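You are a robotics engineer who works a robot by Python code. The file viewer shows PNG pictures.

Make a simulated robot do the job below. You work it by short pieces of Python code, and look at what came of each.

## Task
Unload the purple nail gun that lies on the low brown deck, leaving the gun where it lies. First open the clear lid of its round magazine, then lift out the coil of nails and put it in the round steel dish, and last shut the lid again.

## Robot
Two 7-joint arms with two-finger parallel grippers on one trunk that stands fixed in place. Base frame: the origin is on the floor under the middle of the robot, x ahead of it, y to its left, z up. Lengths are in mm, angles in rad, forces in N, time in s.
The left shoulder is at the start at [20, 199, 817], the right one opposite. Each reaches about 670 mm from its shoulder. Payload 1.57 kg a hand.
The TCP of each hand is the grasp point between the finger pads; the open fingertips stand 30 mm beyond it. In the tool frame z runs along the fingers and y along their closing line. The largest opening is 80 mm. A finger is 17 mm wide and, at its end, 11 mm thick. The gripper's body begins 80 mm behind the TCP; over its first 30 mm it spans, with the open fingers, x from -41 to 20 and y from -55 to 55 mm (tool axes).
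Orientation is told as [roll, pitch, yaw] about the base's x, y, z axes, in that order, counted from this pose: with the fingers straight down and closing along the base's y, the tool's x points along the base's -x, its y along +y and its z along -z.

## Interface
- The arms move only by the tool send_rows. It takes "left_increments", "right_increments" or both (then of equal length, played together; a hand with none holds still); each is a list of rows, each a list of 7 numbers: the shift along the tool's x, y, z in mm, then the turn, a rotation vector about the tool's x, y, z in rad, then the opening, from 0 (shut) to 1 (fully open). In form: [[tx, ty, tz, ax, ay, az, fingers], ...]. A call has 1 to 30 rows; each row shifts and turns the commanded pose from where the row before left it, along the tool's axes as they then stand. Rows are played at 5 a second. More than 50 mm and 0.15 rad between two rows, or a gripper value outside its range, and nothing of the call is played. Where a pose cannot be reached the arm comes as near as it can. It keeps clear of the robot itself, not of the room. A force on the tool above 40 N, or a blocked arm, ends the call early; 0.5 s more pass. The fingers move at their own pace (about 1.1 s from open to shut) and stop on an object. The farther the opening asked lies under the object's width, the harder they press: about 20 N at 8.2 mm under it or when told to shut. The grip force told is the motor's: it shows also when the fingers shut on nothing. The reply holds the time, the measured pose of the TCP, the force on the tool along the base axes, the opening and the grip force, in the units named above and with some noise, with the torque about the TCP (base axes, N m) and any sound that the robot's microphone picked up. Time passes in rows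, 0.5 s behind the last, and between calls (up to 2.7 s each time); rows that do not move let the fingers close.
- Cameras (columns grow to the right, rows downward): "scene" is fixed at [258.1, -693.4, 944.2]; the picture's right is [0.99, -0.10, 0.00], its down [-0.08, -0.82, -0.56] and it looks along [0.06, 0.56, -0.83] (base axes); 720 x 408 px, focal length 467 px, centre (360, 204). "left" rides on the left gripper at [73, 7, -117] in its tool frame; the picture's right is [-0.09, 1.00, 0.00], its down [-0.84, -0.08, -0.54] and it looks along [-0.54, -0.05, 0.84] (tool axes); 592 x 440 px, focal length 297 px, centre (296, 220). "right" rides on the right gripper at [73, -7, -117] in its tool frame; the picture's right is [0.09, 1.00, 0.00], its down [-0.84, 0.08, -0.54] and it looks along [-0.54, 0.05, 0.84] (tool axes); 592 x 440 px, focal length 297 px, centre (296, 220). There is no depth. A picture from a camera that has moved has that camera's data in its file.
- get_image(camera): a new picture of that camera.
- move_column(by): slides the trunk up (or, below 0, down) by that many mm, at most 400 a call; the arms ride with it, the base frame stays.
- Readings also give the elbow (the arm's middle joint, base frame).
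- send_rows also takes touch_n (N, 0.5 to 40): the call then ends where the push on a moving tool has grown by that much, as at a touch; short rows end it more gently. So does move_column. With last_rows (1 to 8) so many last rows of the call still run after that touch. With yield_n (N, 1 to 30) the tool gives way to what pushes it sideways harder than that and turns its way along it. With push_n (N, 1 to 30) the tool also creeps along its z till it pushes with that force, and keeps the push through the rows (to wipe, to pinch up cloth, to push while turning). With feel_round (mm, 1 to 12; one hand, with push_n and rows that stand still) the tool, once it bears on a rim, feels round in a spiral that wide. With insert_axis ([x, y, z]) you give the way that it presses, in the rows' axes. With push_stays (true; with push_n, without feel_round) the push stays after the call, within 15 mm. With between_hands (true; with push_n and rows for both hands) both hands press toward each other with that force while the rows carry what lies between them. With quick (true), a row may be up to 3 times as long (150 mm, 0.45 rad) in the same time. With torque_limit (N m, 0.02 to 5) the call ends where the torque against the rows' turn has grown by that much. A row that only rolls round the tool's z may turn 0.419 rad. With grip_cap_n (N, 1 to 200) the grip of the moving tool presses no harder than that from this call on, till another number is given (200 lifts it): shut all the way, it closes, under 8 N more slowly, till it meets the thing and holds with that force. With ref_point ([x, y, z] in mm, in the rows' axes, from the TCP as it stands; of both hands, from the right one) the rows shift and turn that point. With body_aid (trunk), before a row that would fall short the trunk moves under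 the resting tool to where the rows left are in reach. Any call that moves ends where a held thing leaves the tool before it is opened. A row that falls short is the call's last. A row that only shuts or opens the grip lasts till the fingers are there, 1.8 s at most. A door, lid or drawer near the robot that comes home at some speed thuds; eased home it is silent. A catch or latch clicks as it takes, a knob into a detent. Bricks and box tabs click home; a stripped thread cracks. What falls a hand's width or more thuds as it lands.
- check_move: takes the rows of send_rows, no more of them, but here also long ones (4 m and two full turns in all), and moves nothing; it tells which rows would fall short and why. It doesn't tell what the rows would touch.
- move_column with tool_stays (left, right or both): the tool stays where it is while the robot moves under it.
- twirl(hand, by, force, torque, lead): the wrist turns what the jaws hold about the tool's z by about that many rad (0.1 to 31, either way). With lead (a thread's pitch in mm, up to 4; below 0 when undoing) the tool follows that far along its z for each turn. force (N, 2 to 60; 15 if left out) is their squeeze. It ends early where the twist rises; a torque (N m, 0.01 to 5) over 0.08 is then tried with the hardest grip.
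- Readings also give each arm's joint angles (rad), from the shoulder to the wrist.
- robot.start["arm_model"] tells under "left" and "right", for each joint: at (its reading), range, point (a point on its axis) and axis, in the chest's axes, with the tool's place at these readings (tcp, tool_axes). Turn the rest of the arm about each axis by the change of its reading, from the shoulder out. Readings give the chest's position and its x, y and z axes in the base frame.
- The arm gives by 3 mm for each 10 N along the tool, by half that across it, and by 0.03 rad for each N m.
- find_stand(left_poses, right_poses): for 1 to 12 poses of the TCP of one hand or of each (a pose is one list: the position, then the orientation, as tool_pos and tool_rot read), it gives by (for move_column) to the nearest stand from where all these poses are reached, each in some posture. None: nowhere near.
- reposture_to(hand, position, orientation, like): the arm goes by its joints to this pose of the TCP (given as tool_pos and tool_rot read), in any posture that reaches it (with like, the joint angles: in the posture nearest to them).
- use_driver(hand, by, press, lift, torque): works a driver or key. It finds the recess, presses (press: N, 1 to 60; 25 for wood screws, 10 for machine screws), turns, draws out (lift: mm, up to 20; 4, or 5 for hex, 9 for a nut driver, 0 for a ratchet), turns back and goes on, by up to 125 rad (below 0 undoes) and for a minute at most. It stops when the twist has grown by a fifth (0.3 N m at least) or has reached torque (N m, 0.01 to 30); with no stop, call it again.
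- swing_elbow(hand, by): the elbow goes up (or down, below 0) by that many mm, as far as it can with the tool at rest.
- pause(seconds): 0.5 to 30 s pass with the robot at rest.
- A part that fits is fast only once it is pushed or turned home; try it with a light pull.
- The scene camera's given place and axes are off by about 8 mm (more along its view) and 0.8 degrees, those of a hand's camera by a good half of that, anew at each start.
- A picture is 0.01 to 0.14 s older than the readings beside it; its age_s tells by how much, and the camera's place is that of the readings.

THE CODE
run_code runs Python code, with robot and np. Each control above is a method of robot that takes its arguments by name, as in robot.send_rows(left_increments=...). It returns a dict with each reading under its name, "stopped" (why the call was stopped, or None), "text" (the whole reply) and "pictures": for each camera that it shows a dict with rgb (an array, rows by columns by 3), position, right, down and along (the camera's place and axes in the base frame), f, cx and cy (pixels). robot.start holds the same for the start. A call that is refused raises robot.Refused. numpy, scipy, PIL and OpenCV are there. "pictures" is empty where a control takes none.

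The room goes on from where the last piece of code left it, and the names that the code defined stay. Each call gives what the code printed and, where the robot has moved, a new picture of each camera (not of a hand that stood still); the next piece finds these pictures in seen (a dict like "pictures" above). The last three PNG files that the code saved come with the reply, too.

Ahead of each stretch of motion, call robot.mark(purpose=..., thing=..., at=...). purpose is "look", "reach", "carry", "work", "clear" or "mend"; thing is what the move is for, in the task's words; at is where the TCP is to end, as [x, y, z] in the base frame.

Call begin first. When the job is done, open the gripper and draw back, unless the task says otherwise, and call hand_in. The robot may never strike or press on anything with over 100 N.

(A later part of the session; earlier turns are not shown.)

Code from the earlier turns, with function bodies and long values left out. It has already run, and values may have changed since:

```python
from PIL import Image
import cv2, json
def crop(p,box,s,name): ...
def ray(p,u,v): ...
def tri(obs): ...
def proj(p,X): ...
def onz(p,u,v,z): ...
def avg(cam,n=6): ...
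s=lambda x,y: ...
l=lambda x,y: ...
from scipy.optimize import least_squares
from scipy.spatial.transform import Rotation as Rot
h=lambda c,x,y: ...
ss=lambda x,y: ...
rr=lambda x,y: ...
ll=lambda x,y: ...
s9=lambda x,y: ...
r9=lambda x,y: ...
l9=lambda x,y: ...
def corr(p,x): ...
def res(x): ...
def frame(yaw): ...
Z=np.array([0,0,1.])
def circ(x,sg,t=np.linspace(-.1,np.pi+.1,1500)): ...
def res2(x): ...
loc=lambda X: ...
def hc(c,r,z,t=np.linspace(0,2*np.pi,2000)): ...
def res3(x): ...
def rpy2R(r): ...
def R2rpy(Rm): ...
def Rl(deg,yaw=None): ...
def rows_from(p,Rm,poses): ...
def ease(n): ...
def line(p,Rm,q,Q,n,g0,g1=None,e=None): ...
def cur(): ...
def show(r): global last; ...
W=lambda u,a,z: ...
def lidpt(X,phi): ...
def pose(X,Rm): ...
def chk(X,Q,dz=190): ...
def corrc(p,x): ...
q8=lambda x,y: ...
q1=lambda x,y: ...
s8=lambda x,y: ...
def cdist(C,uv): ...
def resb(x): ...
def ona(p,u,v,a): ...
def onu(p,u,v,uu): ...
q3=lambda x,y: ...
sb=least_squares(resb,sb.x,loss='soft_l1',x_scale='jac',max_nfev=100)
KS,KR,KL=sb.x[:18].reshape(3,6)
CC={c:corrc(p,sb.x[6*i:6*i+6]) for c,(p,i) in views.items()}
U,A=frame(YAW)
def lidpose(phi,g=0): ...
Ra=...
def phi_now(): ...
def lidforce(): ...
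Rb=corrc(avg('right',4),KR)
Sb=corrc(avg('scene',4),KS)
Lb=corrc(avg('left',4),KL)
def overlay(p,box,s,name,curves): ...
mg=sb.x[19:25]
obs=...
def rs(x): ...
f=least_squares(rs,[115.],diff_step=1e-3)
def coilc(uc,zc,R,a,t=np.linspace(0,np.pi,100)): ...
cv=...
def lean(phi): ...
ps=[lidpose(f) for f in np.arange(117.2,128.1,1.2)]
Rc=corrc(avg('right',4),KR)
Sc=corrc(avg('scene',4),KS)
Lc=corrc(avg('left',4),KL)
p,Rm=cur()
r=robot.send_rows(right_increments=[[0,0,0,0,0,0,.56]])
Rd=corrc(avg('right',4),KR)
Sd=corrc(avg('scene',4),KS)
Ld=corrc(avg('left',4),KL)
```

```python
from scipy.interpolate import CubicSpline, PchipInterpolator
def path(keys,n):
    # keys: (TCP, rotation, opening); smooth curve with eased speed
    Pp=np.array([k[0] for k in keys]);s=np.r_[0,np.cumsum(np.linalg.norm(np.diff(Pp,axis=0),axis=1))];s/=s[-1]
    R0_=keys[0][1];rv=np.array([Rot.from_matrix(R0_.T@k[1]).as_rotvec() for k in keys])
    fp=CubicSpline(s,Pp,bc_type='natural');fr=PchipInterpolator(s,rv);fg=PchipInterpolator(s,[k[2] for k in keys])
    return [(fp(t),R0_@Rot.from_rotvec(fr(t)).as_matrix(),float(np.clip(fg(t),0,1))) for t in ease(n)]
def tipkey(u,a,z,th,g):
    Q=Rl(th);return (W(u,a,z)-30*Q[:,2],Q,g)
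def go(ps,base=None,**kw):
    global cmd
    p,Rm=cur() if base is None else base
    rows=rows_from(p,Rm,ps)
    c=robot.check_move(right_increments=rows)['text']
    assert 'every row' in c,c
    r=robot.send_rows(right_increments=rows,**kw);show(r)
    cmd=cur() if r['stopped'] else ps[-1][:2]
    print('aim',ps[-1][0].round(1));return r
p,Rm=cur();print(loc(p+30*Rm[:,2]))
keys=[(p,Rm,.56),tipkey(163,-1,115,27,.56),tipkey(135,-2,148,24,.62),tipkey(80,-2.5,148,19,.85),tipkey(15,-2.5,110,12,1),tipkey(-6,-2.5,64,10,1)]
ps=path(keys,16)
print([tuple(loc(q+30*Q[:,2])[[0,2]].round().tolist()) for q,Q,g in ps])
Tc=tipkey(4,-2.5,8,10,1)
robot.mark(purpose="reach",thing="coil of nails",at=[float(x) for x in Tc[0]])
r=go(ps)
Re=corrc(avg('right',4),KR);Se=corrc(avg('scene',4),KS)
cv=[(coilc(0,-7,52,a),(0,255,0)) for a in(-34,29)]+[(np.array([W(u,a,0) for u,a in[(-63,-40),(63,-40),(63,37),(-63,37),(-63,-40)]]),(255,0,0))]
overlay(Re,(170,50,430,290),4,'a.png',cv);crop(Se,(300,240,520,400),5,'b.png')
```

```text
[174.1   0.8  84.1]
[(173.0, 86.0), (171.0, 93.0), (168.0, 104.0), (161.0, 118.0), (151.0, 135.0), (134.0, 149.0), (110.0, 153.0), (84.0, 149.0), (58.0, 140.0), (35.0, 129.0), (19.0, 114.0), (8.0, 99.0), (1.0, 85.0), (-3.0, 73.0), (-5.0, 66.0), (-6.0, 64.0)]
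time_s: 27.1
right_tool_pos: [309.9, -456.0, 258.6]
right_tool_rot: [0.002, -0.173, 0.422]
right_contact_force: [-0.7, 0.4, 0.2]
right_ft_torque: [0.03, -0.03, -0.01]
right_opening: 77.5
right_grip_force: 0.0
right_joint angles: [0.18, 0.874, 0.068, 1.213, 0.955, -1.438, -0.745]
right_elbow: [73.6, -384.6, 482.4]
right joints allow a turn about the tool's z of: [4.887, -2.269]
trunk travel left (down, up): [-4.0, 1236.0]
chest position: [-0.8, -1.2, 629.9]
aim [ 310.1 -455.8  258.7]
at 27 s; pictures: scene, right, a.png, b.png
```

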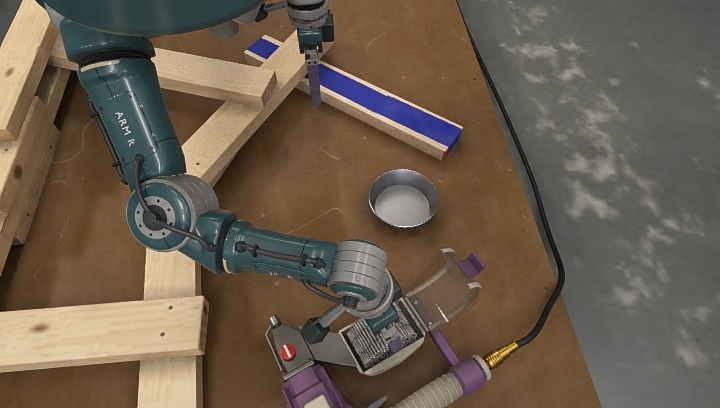

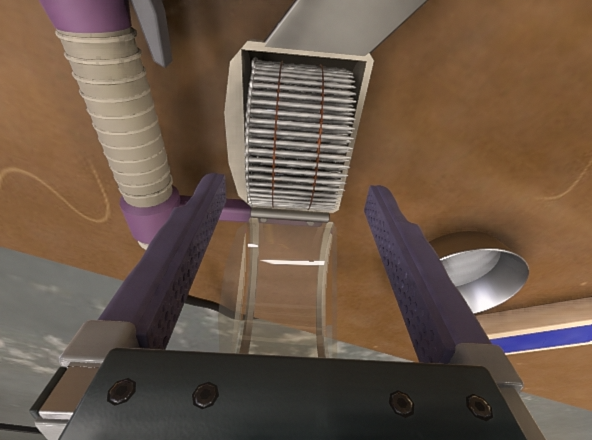

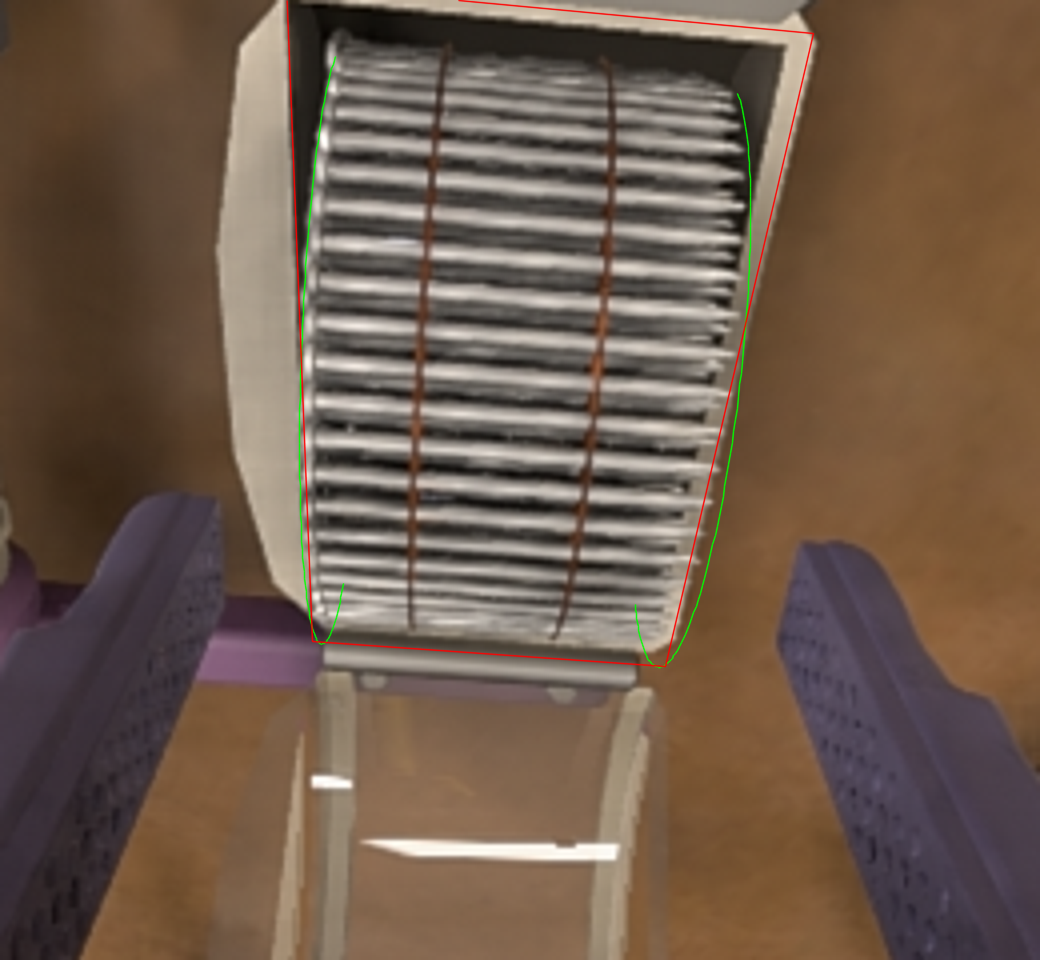

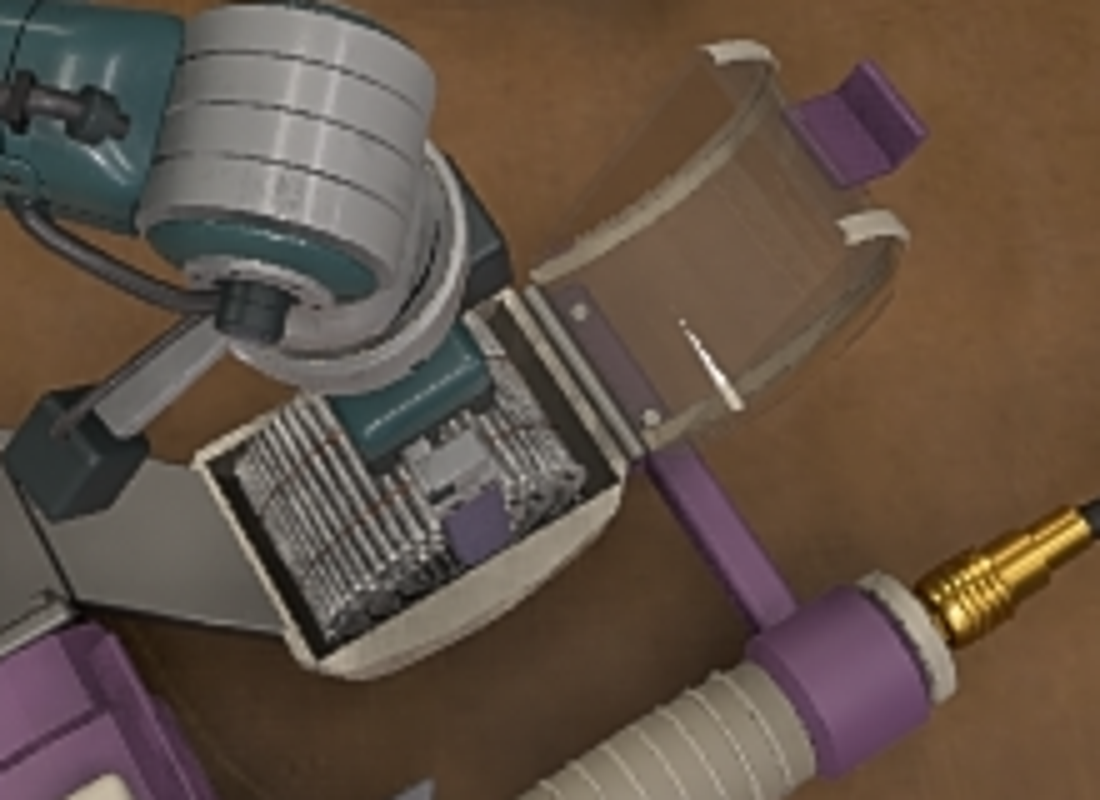

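```python
Tc=tipkey(3.5,-3.2,8,10,1)
robot.mark(purpose="reach",thing="coil of nails",at=[float(x) for x in Tc[0]])
r=go(line(*cmd,Tc[0],Tc[1],7,1),base=cmd)
if not r['stopped'] and np.linalg.norm(r['right_contact_force'])<3:
    r=robot.send_rows(right_increments=[[0,0,0,0,0,0,0]],grip_cap_n=200);show(r)
Rf=corrc(avg('right',4),KR);Sf=corrc(avg('scene',4),KS)
crop(Rf,(150,50,450,330),3,'a.png');crop(Sf,(300,260,480,400),6,'b.png')
```

```text
time_s: 28.9
right_tool_pos: [318.0, -452.9, 202.2]
right_tool_rot: [0.002, -0.173, 0.422]
right_contact_force: [0.5, -0.1, 0.7]
right_ft_torque: [0.03, -0.05, -0.02]
right_opening: 77.5
right_grip_force: 0.0
right_joint angles: [0.318, 0.761, -0.033, 0.904, 0.883, -1.262, -0.887]
right_elbow: [99.2, -363.8, 474.3]
right joints allow a turn about the tool's z of: [4.712, -2.094]
trunk travel left (down, up): [-4.0, 1236.0]
chest position: [-0.8, -1.2, 629.9]
aim [ 319.1 -452.5  202.7]
time_s: 30.2
right_tool_pos: [317.7, -452.6, 202.1]
right_tool_rot: [0.004, -0.175, 0.42]
right_contact_force: [-1.5, 1.0, 0.6]
right_mean force: [-0.3, 0.79, 0.6]
right_ft_torque: [-0.03, -0.03, -0.02]
right_opening: 63.8
right_grip_force: 19.8
right_joint angles: [0.318, 0.761, -0.031, 0.902, 0.885, -1.262, -0.887]
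right_elbow: [99.2, -363.8, 474.3]
right joints allow a turn about the tool's z of: [4.712, -2.094]
trunk travel left (down, up): [-4.0, 1236.0]
chest position: [-0.8, -0.6, 629.9]
at 30 s; pictures: scene, right, a.png, b.png
```

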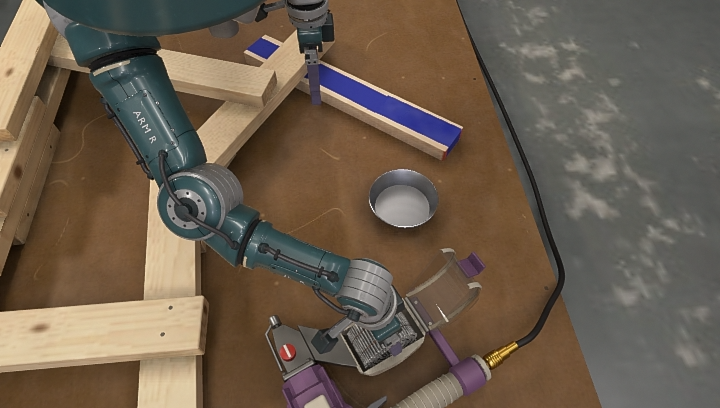

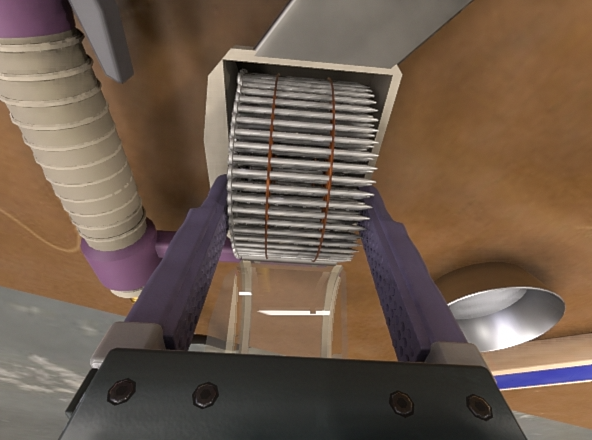

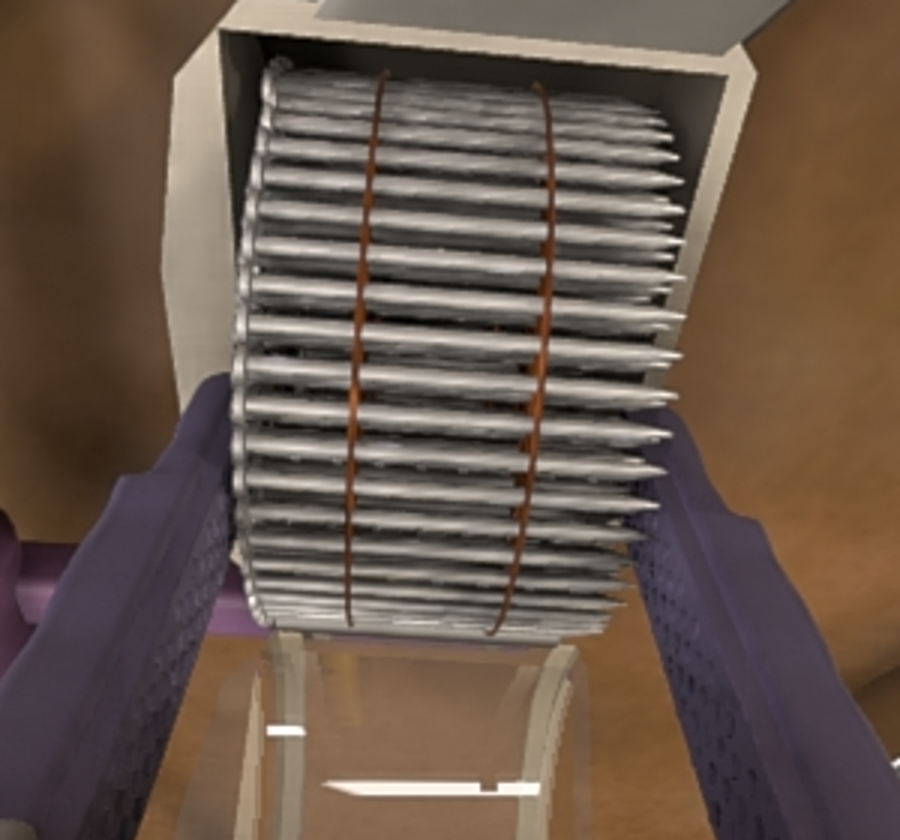

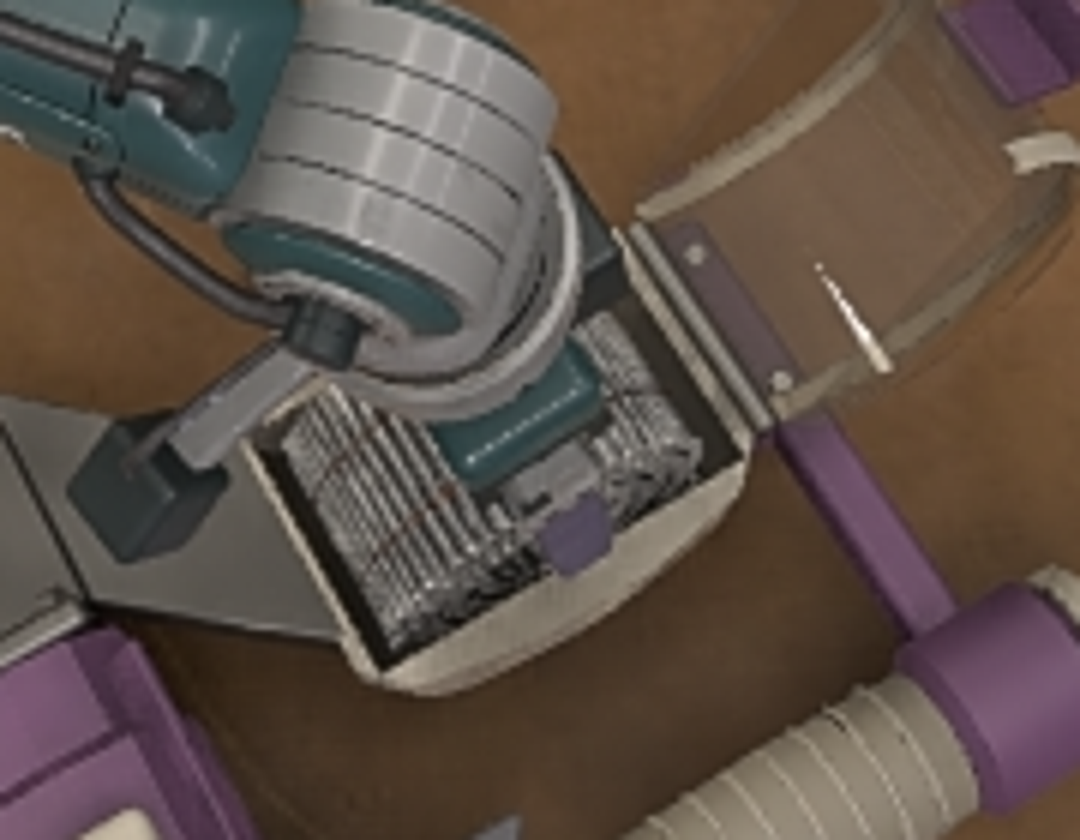

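```python
D=np.array([401.8,-164.2,0]);coil0=W(0,-3.2,-7)
shift=D-coil0;shift[2]=-3
Tgrip=cmd[0].copy();Td=Tgrip+shift
robot.mark(purpose="carry",thing="coil of nails to the round steel dish",at=[float(x) for x in Td])
r=go(line(*cmd,Tgrip+88*Z,cmd[1],10,0),base=cmd)
Rg=corrc(avg('right',4),KR);Sg=corrc(avg('scene',4),KS)
crop(Rg,(150,0,450,330),3,'a.png');crop(Sg,(300,240,480,400),6,'b.png')
```

```text
time_s: 33.1
right_tool_pos: [318.7, -452.6, 291.7]
right_tool_rot: [0.007, -0.173, 0.421]
right_contact_force: [-0.8, -0.9, -6.6]
right_ft_torque: [0.01, 0.01, 0.01]
right_opening: 63.8
right_grip_force: 20.2
right_joint angles: [0.234, 0.915, 0.066, 1.271, 0.972, -1.534, -0.696]
right_elbow: [78.2, -390.2, 491.6]
right joints allow a turn about the tool's z of: [4.887, -2.443]
trunk travel left (down, up): [-4.0, 1236.0]
chest position: [-0.3, 1.0, 628.9]
aim [ 319.1 -452.5  290.7]
at 33 s; pictures: scene, right, a.png, b.png
```

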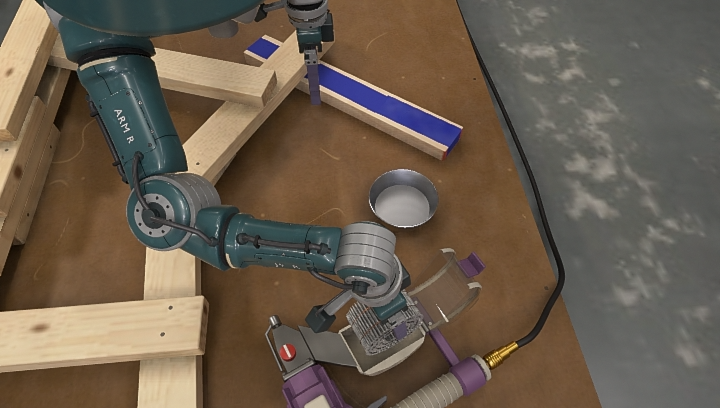

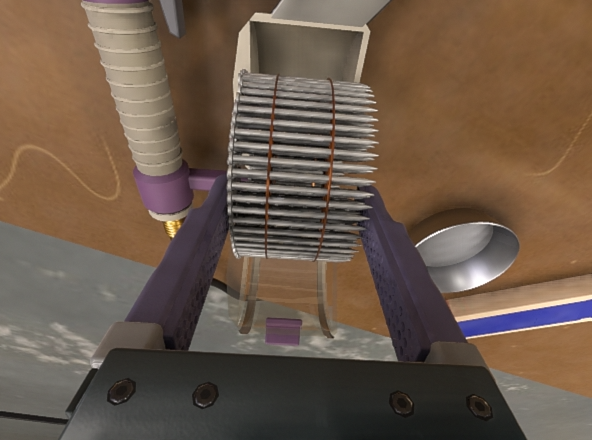

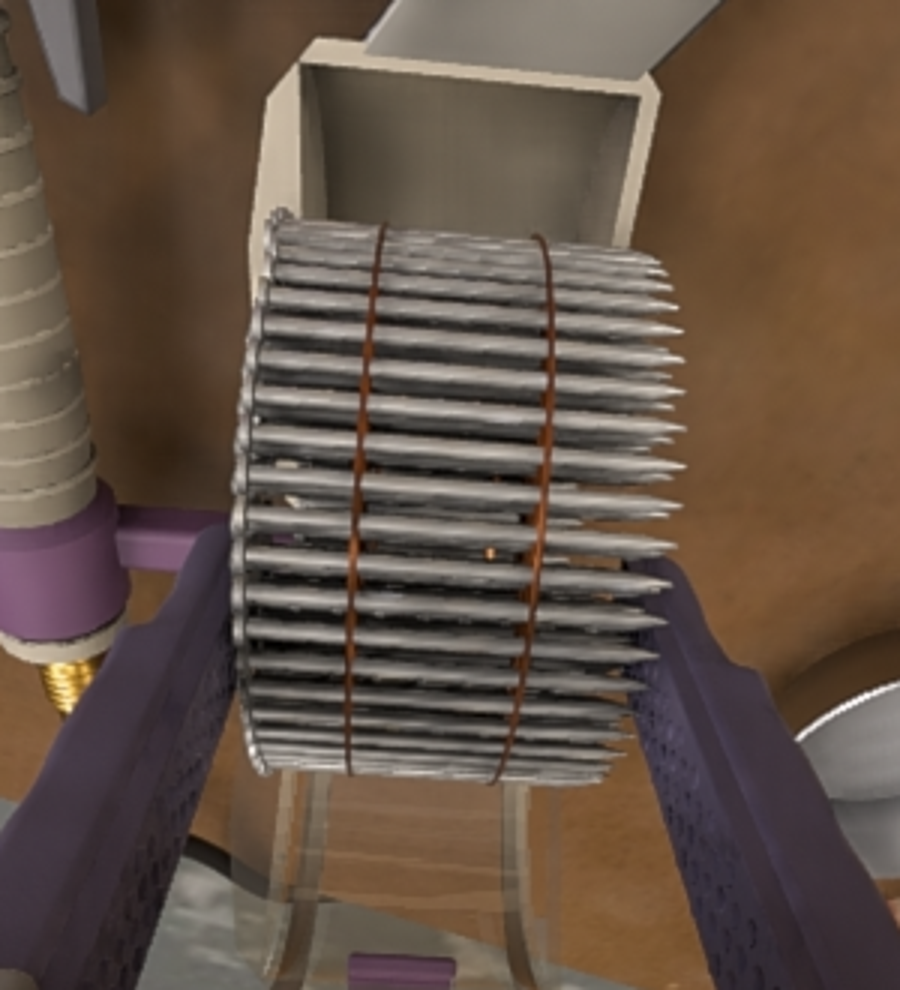

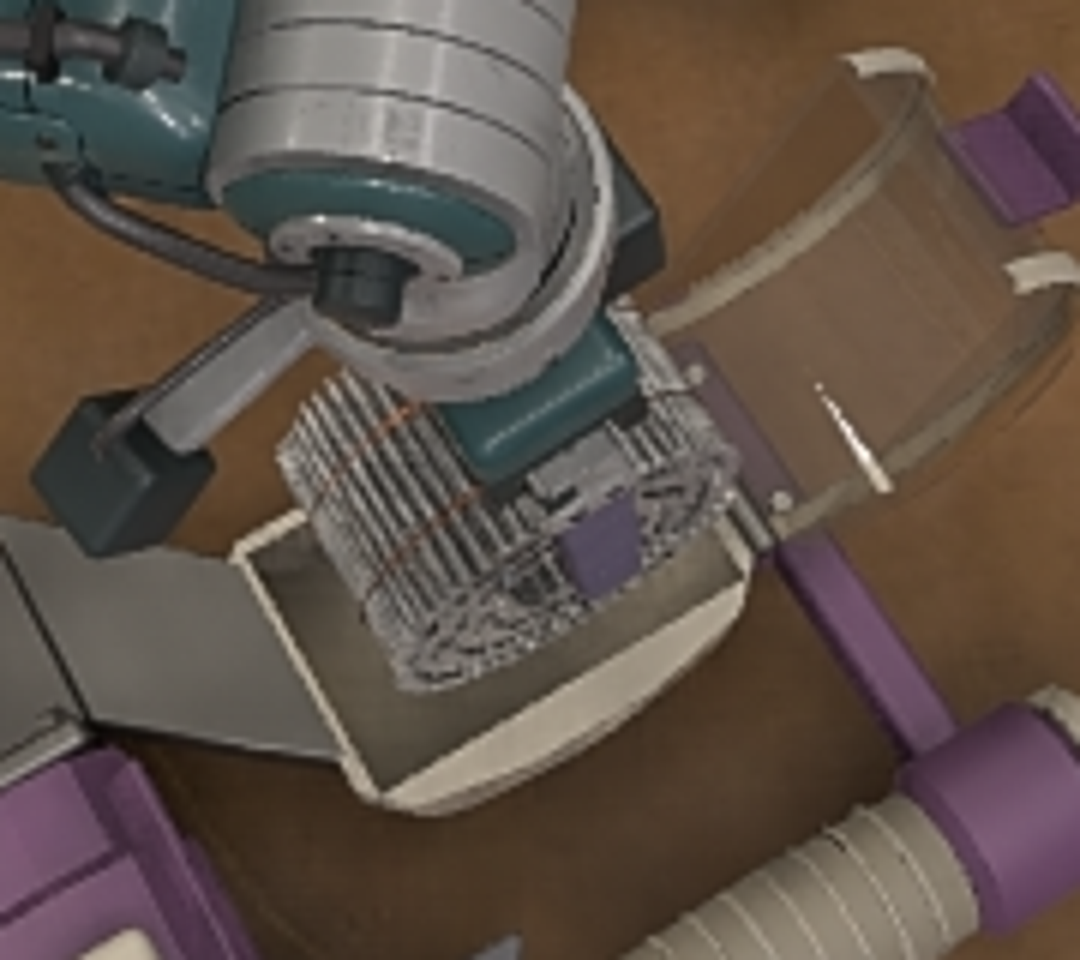

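```python
Q=cmd[1];du,da=shift@U,shift@A;print(du,da)
K=lambda u,a,z:(Tgrip+u*U+a*A+z*Z,Q,0)
keys=[K(0,0,88),K(14,60,88),K(50,122,86),K(125,188,79),K(du-14,da-8,62),K(du,da,36),K(du,da,12)]
ps=path(keys,20)
print([tuple(np.round([(q-Tgrip)@U,(q-Tgrip)@A,(q-Tgrip)[2]]).tolist()) for q,_,g in ps])
r=go(ps,base=cmd)
Rh=corrc(avg('right',4),KR);Sh=corrc(avg('scene',4),KS);Lh=corrc(avg('left',4),KL)
crop(Rh,(130,0,470,330),3,'a.png');crop(Sh,(330,120,480,250),6,'b.png');crop(Lh,(80,150,280,330),5,'c.png')
```

```text
191.7474352942701 229.24567804577626
[(0.0, 2.0, 88.0), (1.0, 9.0, 88.0), (3.0, 19.0, 88.0), (6.0, 33.0, 88.0), (11.0, 51.0, 88.0), (18.0, 70.0, 88.0), (29.0, 91.0, 87.0), (43.0, 113.0, 87.0), (60.0, 134.0, 85.0), (79.0, 153.0, 83.0), (100.0, 170.0, 81.0), (123.0, 186.0, 79.0), (145.0, 201.0, 77.0), (165.0, 213.0, 71.0), (180.0, 222.0, 60.0), (189.0, 228.0, 45.0), (192.0, 230.0, 31.0), (192.0, 230.0, 21.0), (192.0, 229.0, 14.0), (192.0, 229.0, 12.0)]
time_s: 37.6
right_tool_pos: [398.4, -165.3, 213.4]
right_tool_rot: [0.005, -0.173, 0.422]
right_contact_force: [-0.1, 0.0, -6.1]
right_ft_torque: [0.01, 0.01, 0.01]
right_opening: 63.8
right_grip_force: 19.8
right_joint angles: [0.515, 0.255, -0.489, 1.237, 0.454, -1.436, -0.068]
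right_elbow: [155.3, -245.8, 438.6]
right joints allow a turn about the tool's z of: [3.142, -3.316]
trunk travel left (down, up): [-4.0, 1236.0]
chest position: [-0.4, 0.4, 629.8]
aim [ 400.2 -164.9  214.7]
at 38 s; pictures: scene, right, a.png, b.png, c.png
```

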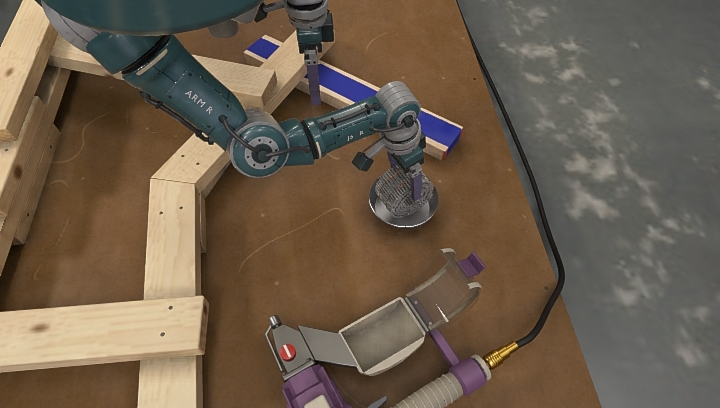

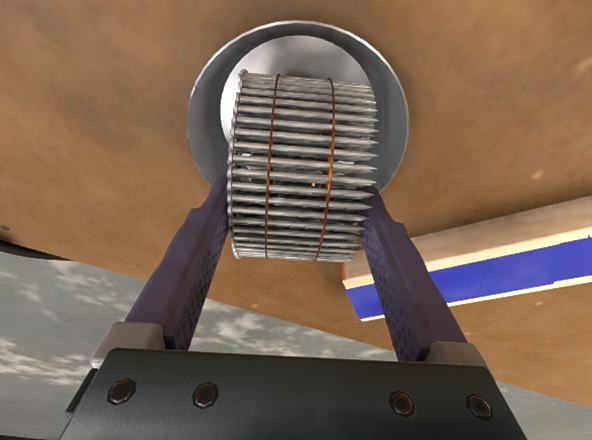

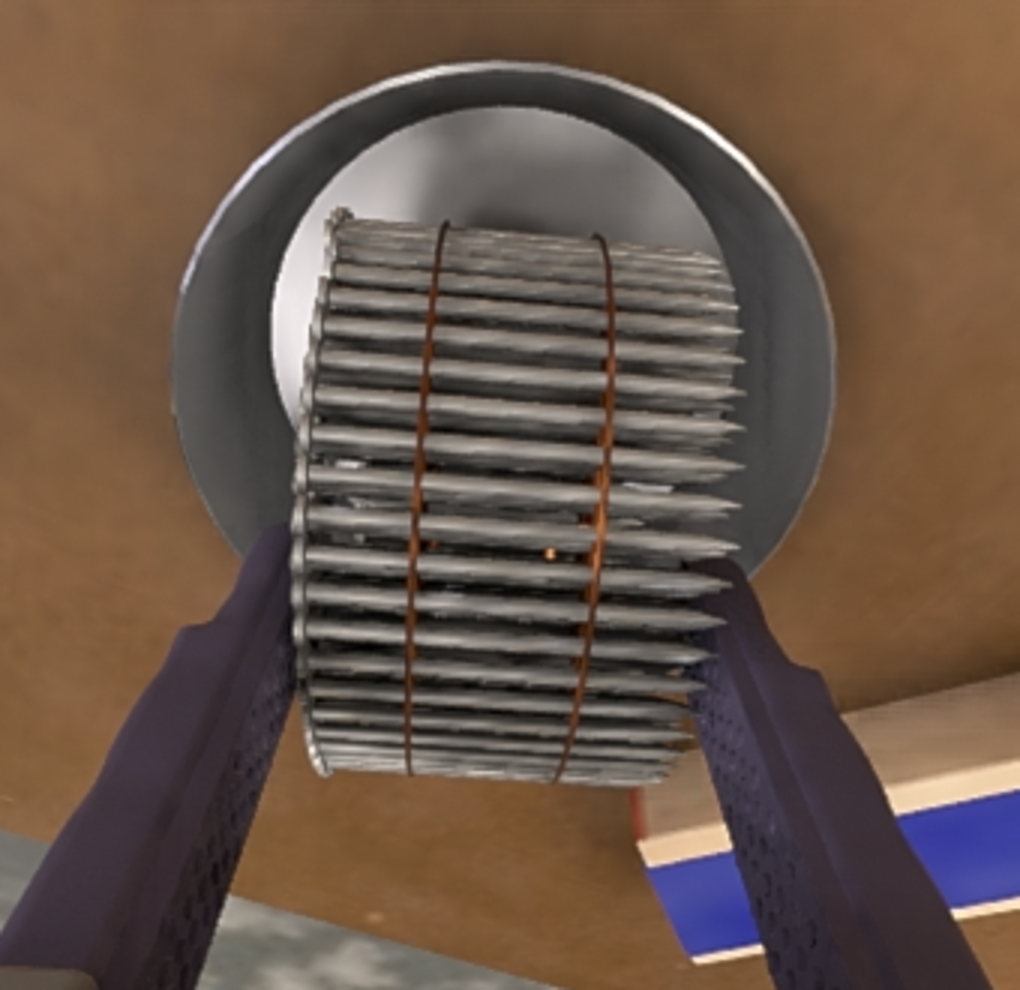

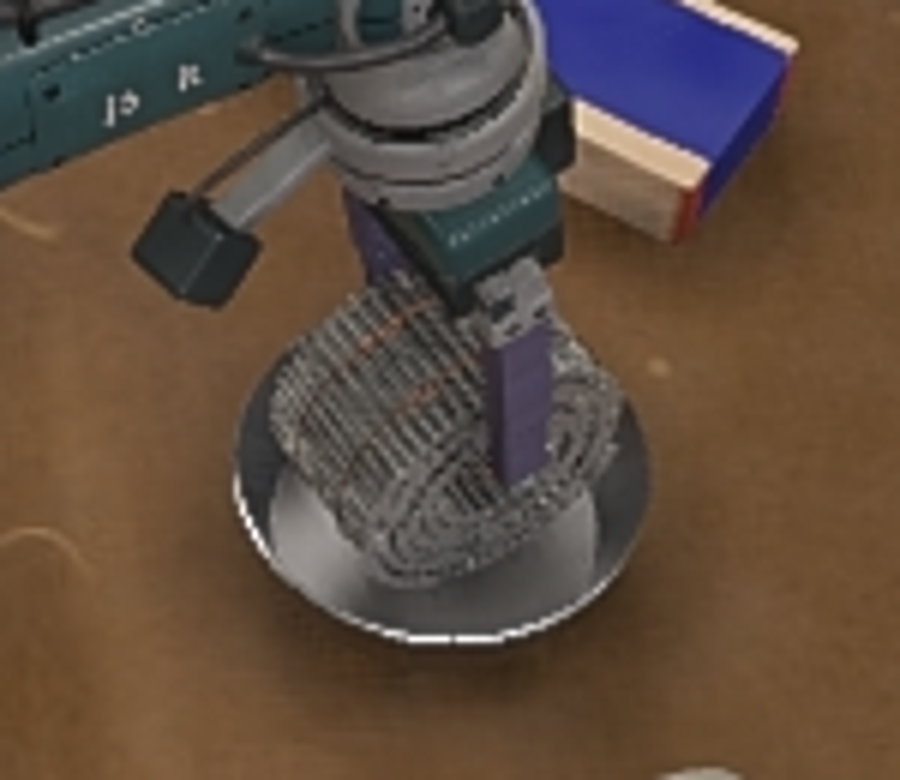

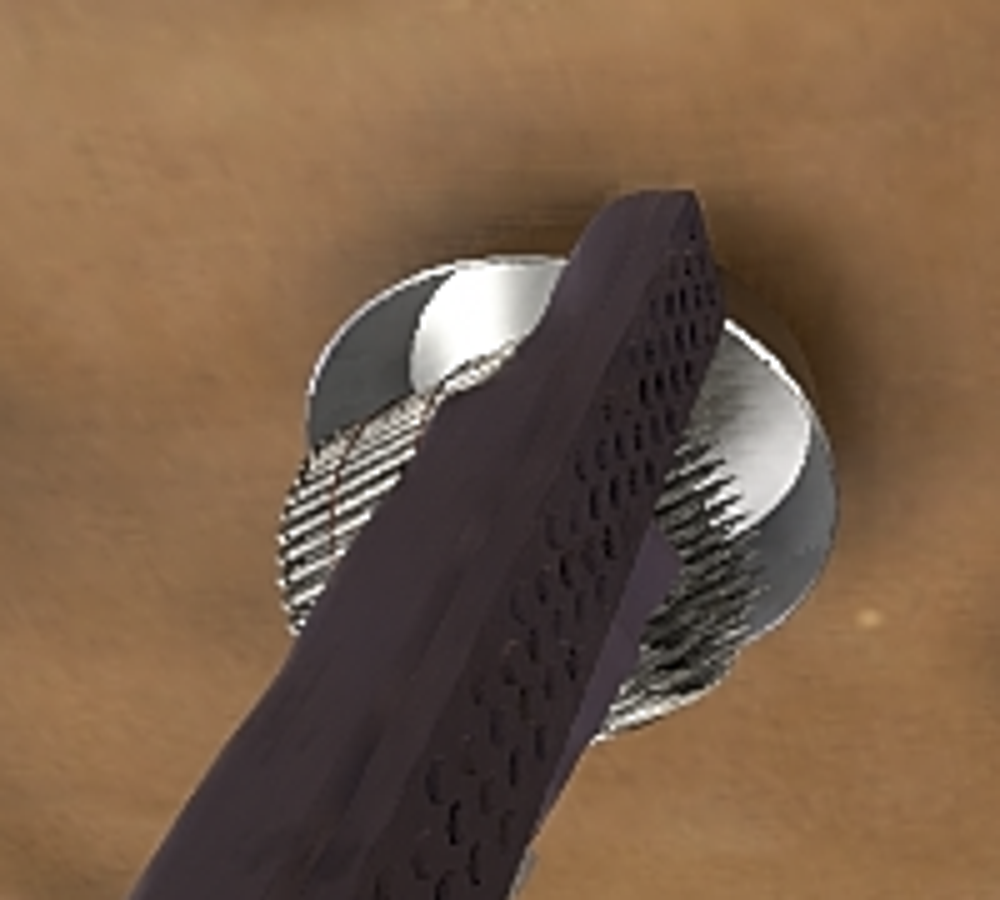

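```python
p,Q=cmd
r=go([(p-Z*d,Q,0) for d in (3,6,9,11,13,15,17,19,21,23,25)],base=cmd,touch_n=5)
```

```text
time_s: 39.7
right_tool_pos: [399.4, -166.5, 200.6]
right_tool_rot: [0.001, -0.174, 0.423]
right_contact_force: [0.4, 0.6, -4.7]
right_ft_torque: [-0.04, 0.01, 0.04]
right_opening: 63.8
right_grip_force: 20.2
right_joint angles: [0.513, 0.243, -0.496, 1.173, 0.447, -1.377, -0.086]
right_elbow: [156.6, -243.0, 435.7]
right joints allow a turn about the tool's z of: [3.316, -3.316]
trunk travel left (down, up): [-5.0, 1235.0]
chest position: [-0.3, 0.3, 629.8]
stopped in row 8 (right hand): the force on the tool changed by as much as was asked; the commanded pose now lies on the row's line, as far along as the tool got
aim [ 400.2 -164.9  189.7]
at 40 s; pictures: scene, right
```

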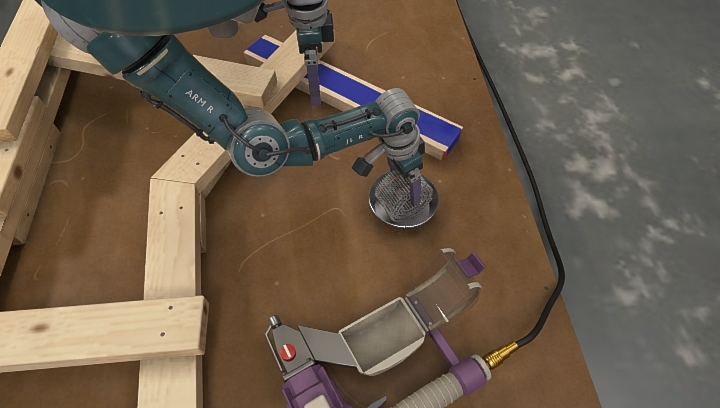

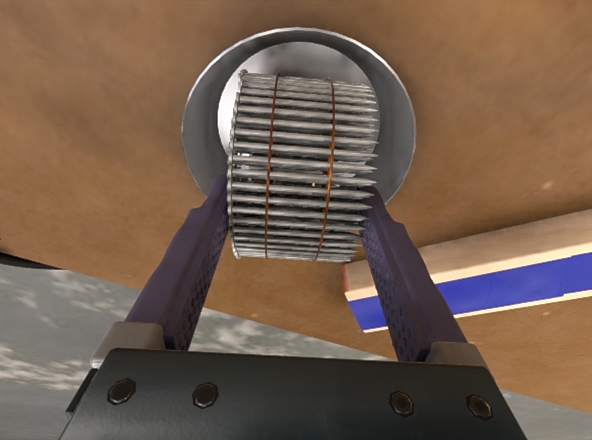

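```python
p,Q=cur()
r=robot.send_rows(right_increments=rows_from(p,Q,[(p-1.0*Z,Q,0)]));show(r)
robot.mark(purpose="clear",thing="coil of nails in the round steel dish",at=[float(x) for x in p+60*Z])
r=robot.send_rows(right_increments=[[0,0,0,0,0,0,1]]);show(r)
Ri=corrc(avg('right',4),KR);Si=corrc(avg('scene',6),KS)
crop(Ri,(130,0,470,330),3,'a.png')
def tabmodel(ph):
    prof=[(-70.8,53),(-51.3,53.5),(-51.3,22),(-57,22),(-57,48.5),(-70.8,48.5),(-70.8,53)]
    return [(np.array([lidpt(W(u,a,z),ph) for u,z in prof]),(0,255,0)) for a in(-17.7,13.1)]+[(lidpt(circ(mg,sg)[::20],ph),(255,0,0)) for sg in(1,-1)]
overlay(Si,(400,235,500,335),9,'b.png',tabmodel(116))
```

```text
time_s: 40.2
right_tool_pos: [399.5, -166.4, 200.6]
right_tool_rot: [0.001, -0.174, 0.421]
right_contact_force: [-0.5, -0.7, -2.7]
right_ft_torque: [-0.1, 0.03, 0.04]
right_opening: 63.8
right_grip_force: 19.4
right_joint angles: [0.515, 0.241, -0.496, 1.171, 0.445, -1.377, -0.084]
right_elbow: [156.6, -243.0, 435.7]
right joints allow a turn about the tool's z of: [3.316, -3.316]
trunk travel left (down, up): [-5.0, 1235.0]
chest position: [-0.3, 0.3, 629.9]
time_s: 41.6
right_tool_pos: [399.0, -164.5, 200.0]
right_tool_rot: [0.0, -0.174, 0.421]
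right_contact_force: [-0.6, 0.2, -0.2]
right_mean force: [-0.64, 0.15, -0.18]
right_ft_torque: [0.02, 0.0, 0.01]
right_opening: 80.1
right_grip_force: 0.0
right_joint angles: [0.511, 0.237, -0.497, 1.169, 0.442, -1.375, -0.08]
right_elbow: [157.0, -243.3, 433.8]
right joints allow a turn about the tool's z of: [3.316, -3.316]
trunk travel left (down, up): [-5.0, 1235.0]
chest position: [0.8, 0.2, 629.6]
at 42 s; pictures: scene, right, a.png, b.png
```

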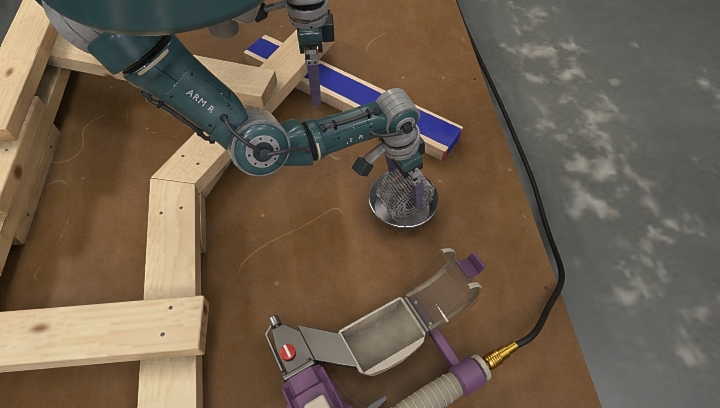

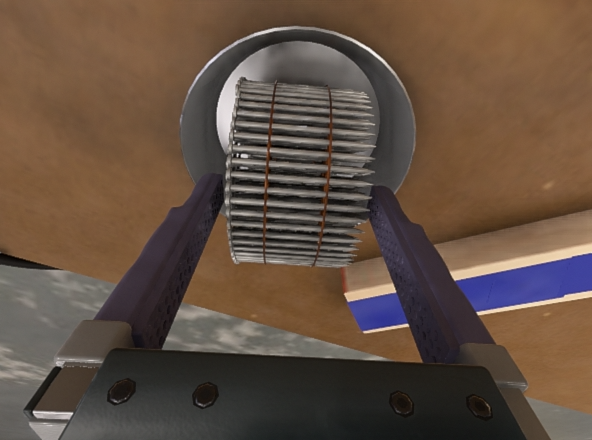

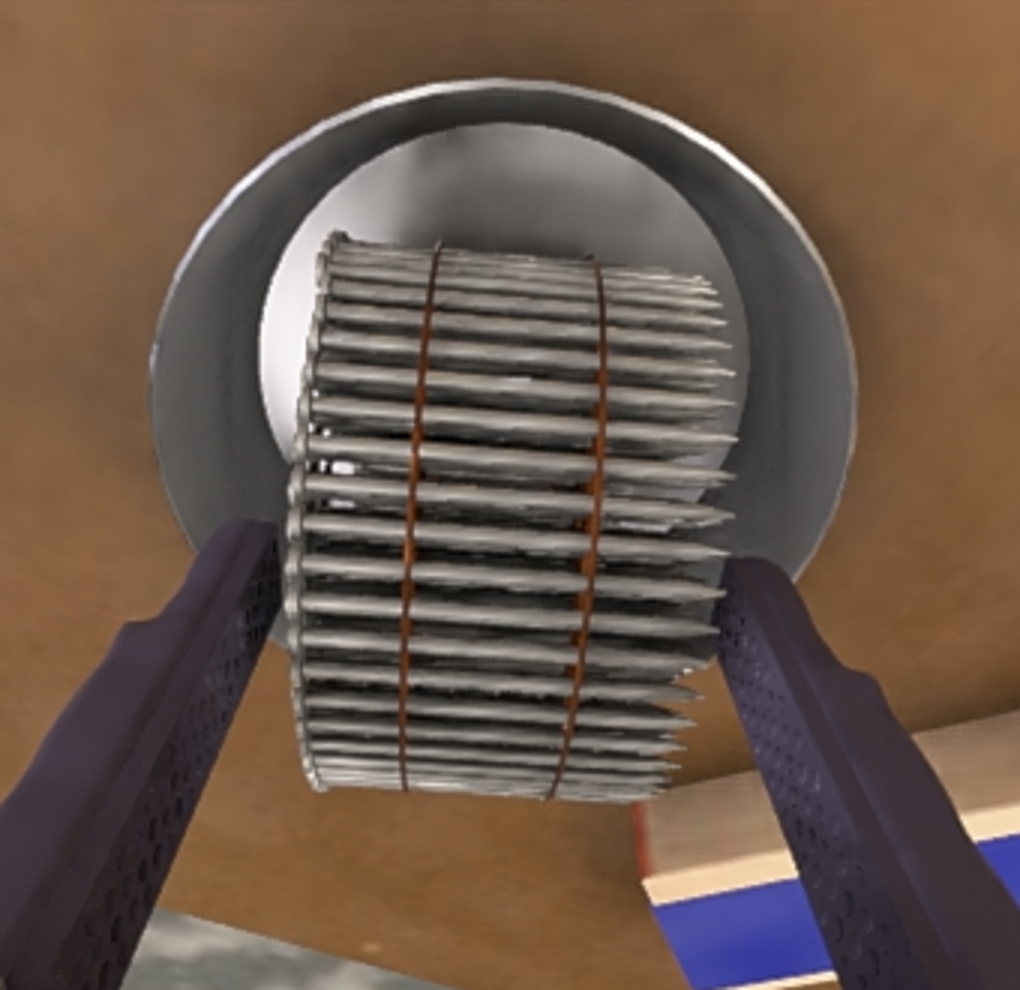

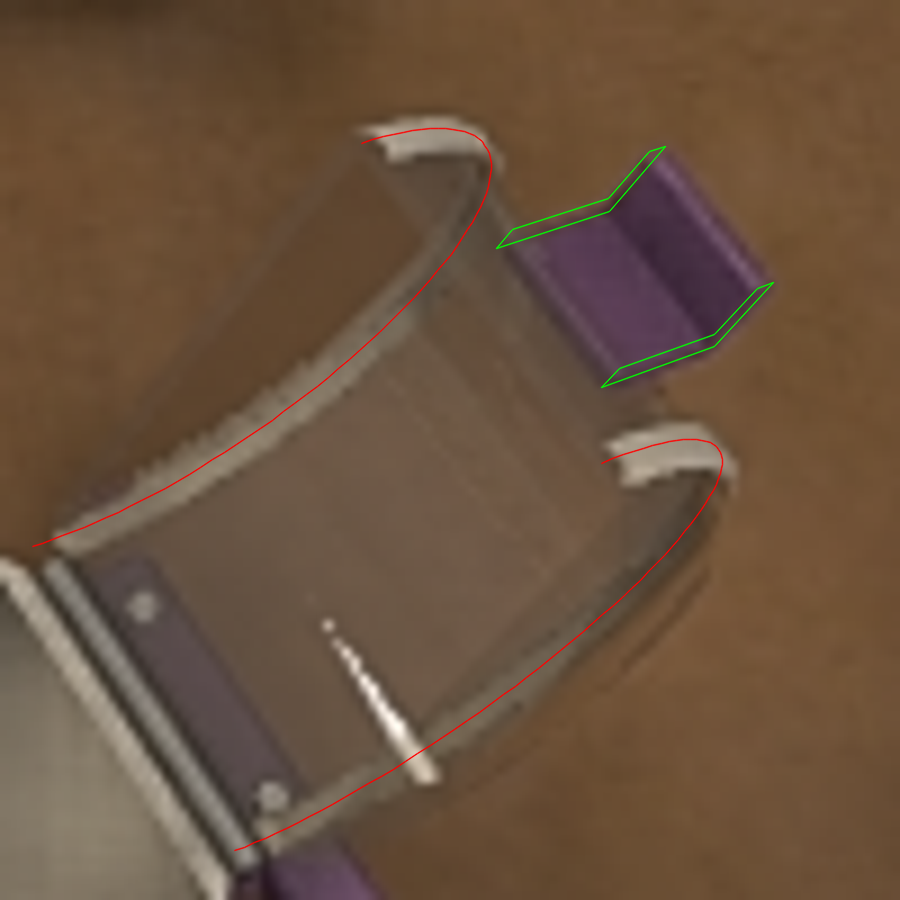

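```python
def lean(phi): return 25+20*np.exp(-max(phi,0)/22)
G0=W(-59.6,-2.3,47.8)
p,Q=cur();t0=loc(p+30*Q[:,2]);Tg=lidpose(116.5,.56);tg=loc(Tg[0]+30*Tg[1][:,2]);print(t0,tg)
back=lambda d:(Tg[0]-d*Tg[1][:,2],Tg[1],.56)
keys=[(p,Q,1),tipkey(t0[0]-3,t0[1],35,10,1),tipkey(t0[0]-8,t0[1]-6,66,12,1),tipkey(178,165,108,17,.8),tipkey(165,75,132,22,.56),tipkey(158,18,132,25,.56),back(28),Tg]
ps=path(keys,20)
print([tuple(loc(q+30*Q[:,2]).round().tolist()) for q,Q,g in ps])
robot.mark(purpose="reach",thing="tab of the magazine's clear lid",at=[float(x) for x in Tg[0]])
r=go(ps);lidforce()
Rj=corrc(avg('right',4),KR);Sj=corrc(avg('scene',4),KS);Lj=corrc(avg('left',4),KL)
overlay(Rj,(170,0,430,260),4,'a.png',tabmodel(116.5));crop(Sj,(320,150,520,400),4,'b.png');crop(Lj,(0,170,280,400),4,'c.png')
```

```text
[194.3 226.9   5.3] [170.9  -2.3  88.7]
[(194.0, 227.0, 7.0), (194.0, 227.0, 14.0), (193.0, 227.0, 24.0), (191.0, 227.0, 38.0), (188.0, 225.0, 55.0), (185.0, 217.0, 73.0), (182.0, 202.0, 89.0), (180.0, 180.0, 102.0), (177.0, 154.0, 112.0), (173.0, 129.0, 120.0), (170.0, 104.0, 126.0), (166.0, 79.0, 131.0), (162.0, 55.0, 136.0), (159.0, 32.0, 136.0), (158.0, 13.0, 129.0), (158.0, -0.0, 118.0), (162.0, -4.0, 106.0), (167.0, -4.0, 96.0), (170.0, -3.0, 91.0), (171.0, -2.0, 89.0)]
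time_s: 45.9
right_tool_pos: [465.7, -387.3, 279.3]
right_tool_rot: [-0.001, -0.441, 0.423]
right_contact_force: [-1.2, 0.3, 1.0]
right_ft_torque: [-0.01, 0.01, 0.0]
right_opening: 45.0
right_grip_force: 0.0
right_joint angles: [0.841, 0.583, -0.164, 0.579, 0.85, -1.185, -0.906]
right_elbow: [187.0, -324.2, 513.6]
right joints allow a turn about the tool's z of: [4.014, -2.094]
trunk travel left (down, up): [-5.0, 1235.0]
chest position: [0.8, 0.2, 629.6]
aim [ 464.6 -386.3  281. ]
phi 117.2 r 135.9 F radial -0.0 tang -1.4 axial 0.8 hinge torque -0.19
at 46 s; pictures: scene, right, a.png, b.png, c.png
```

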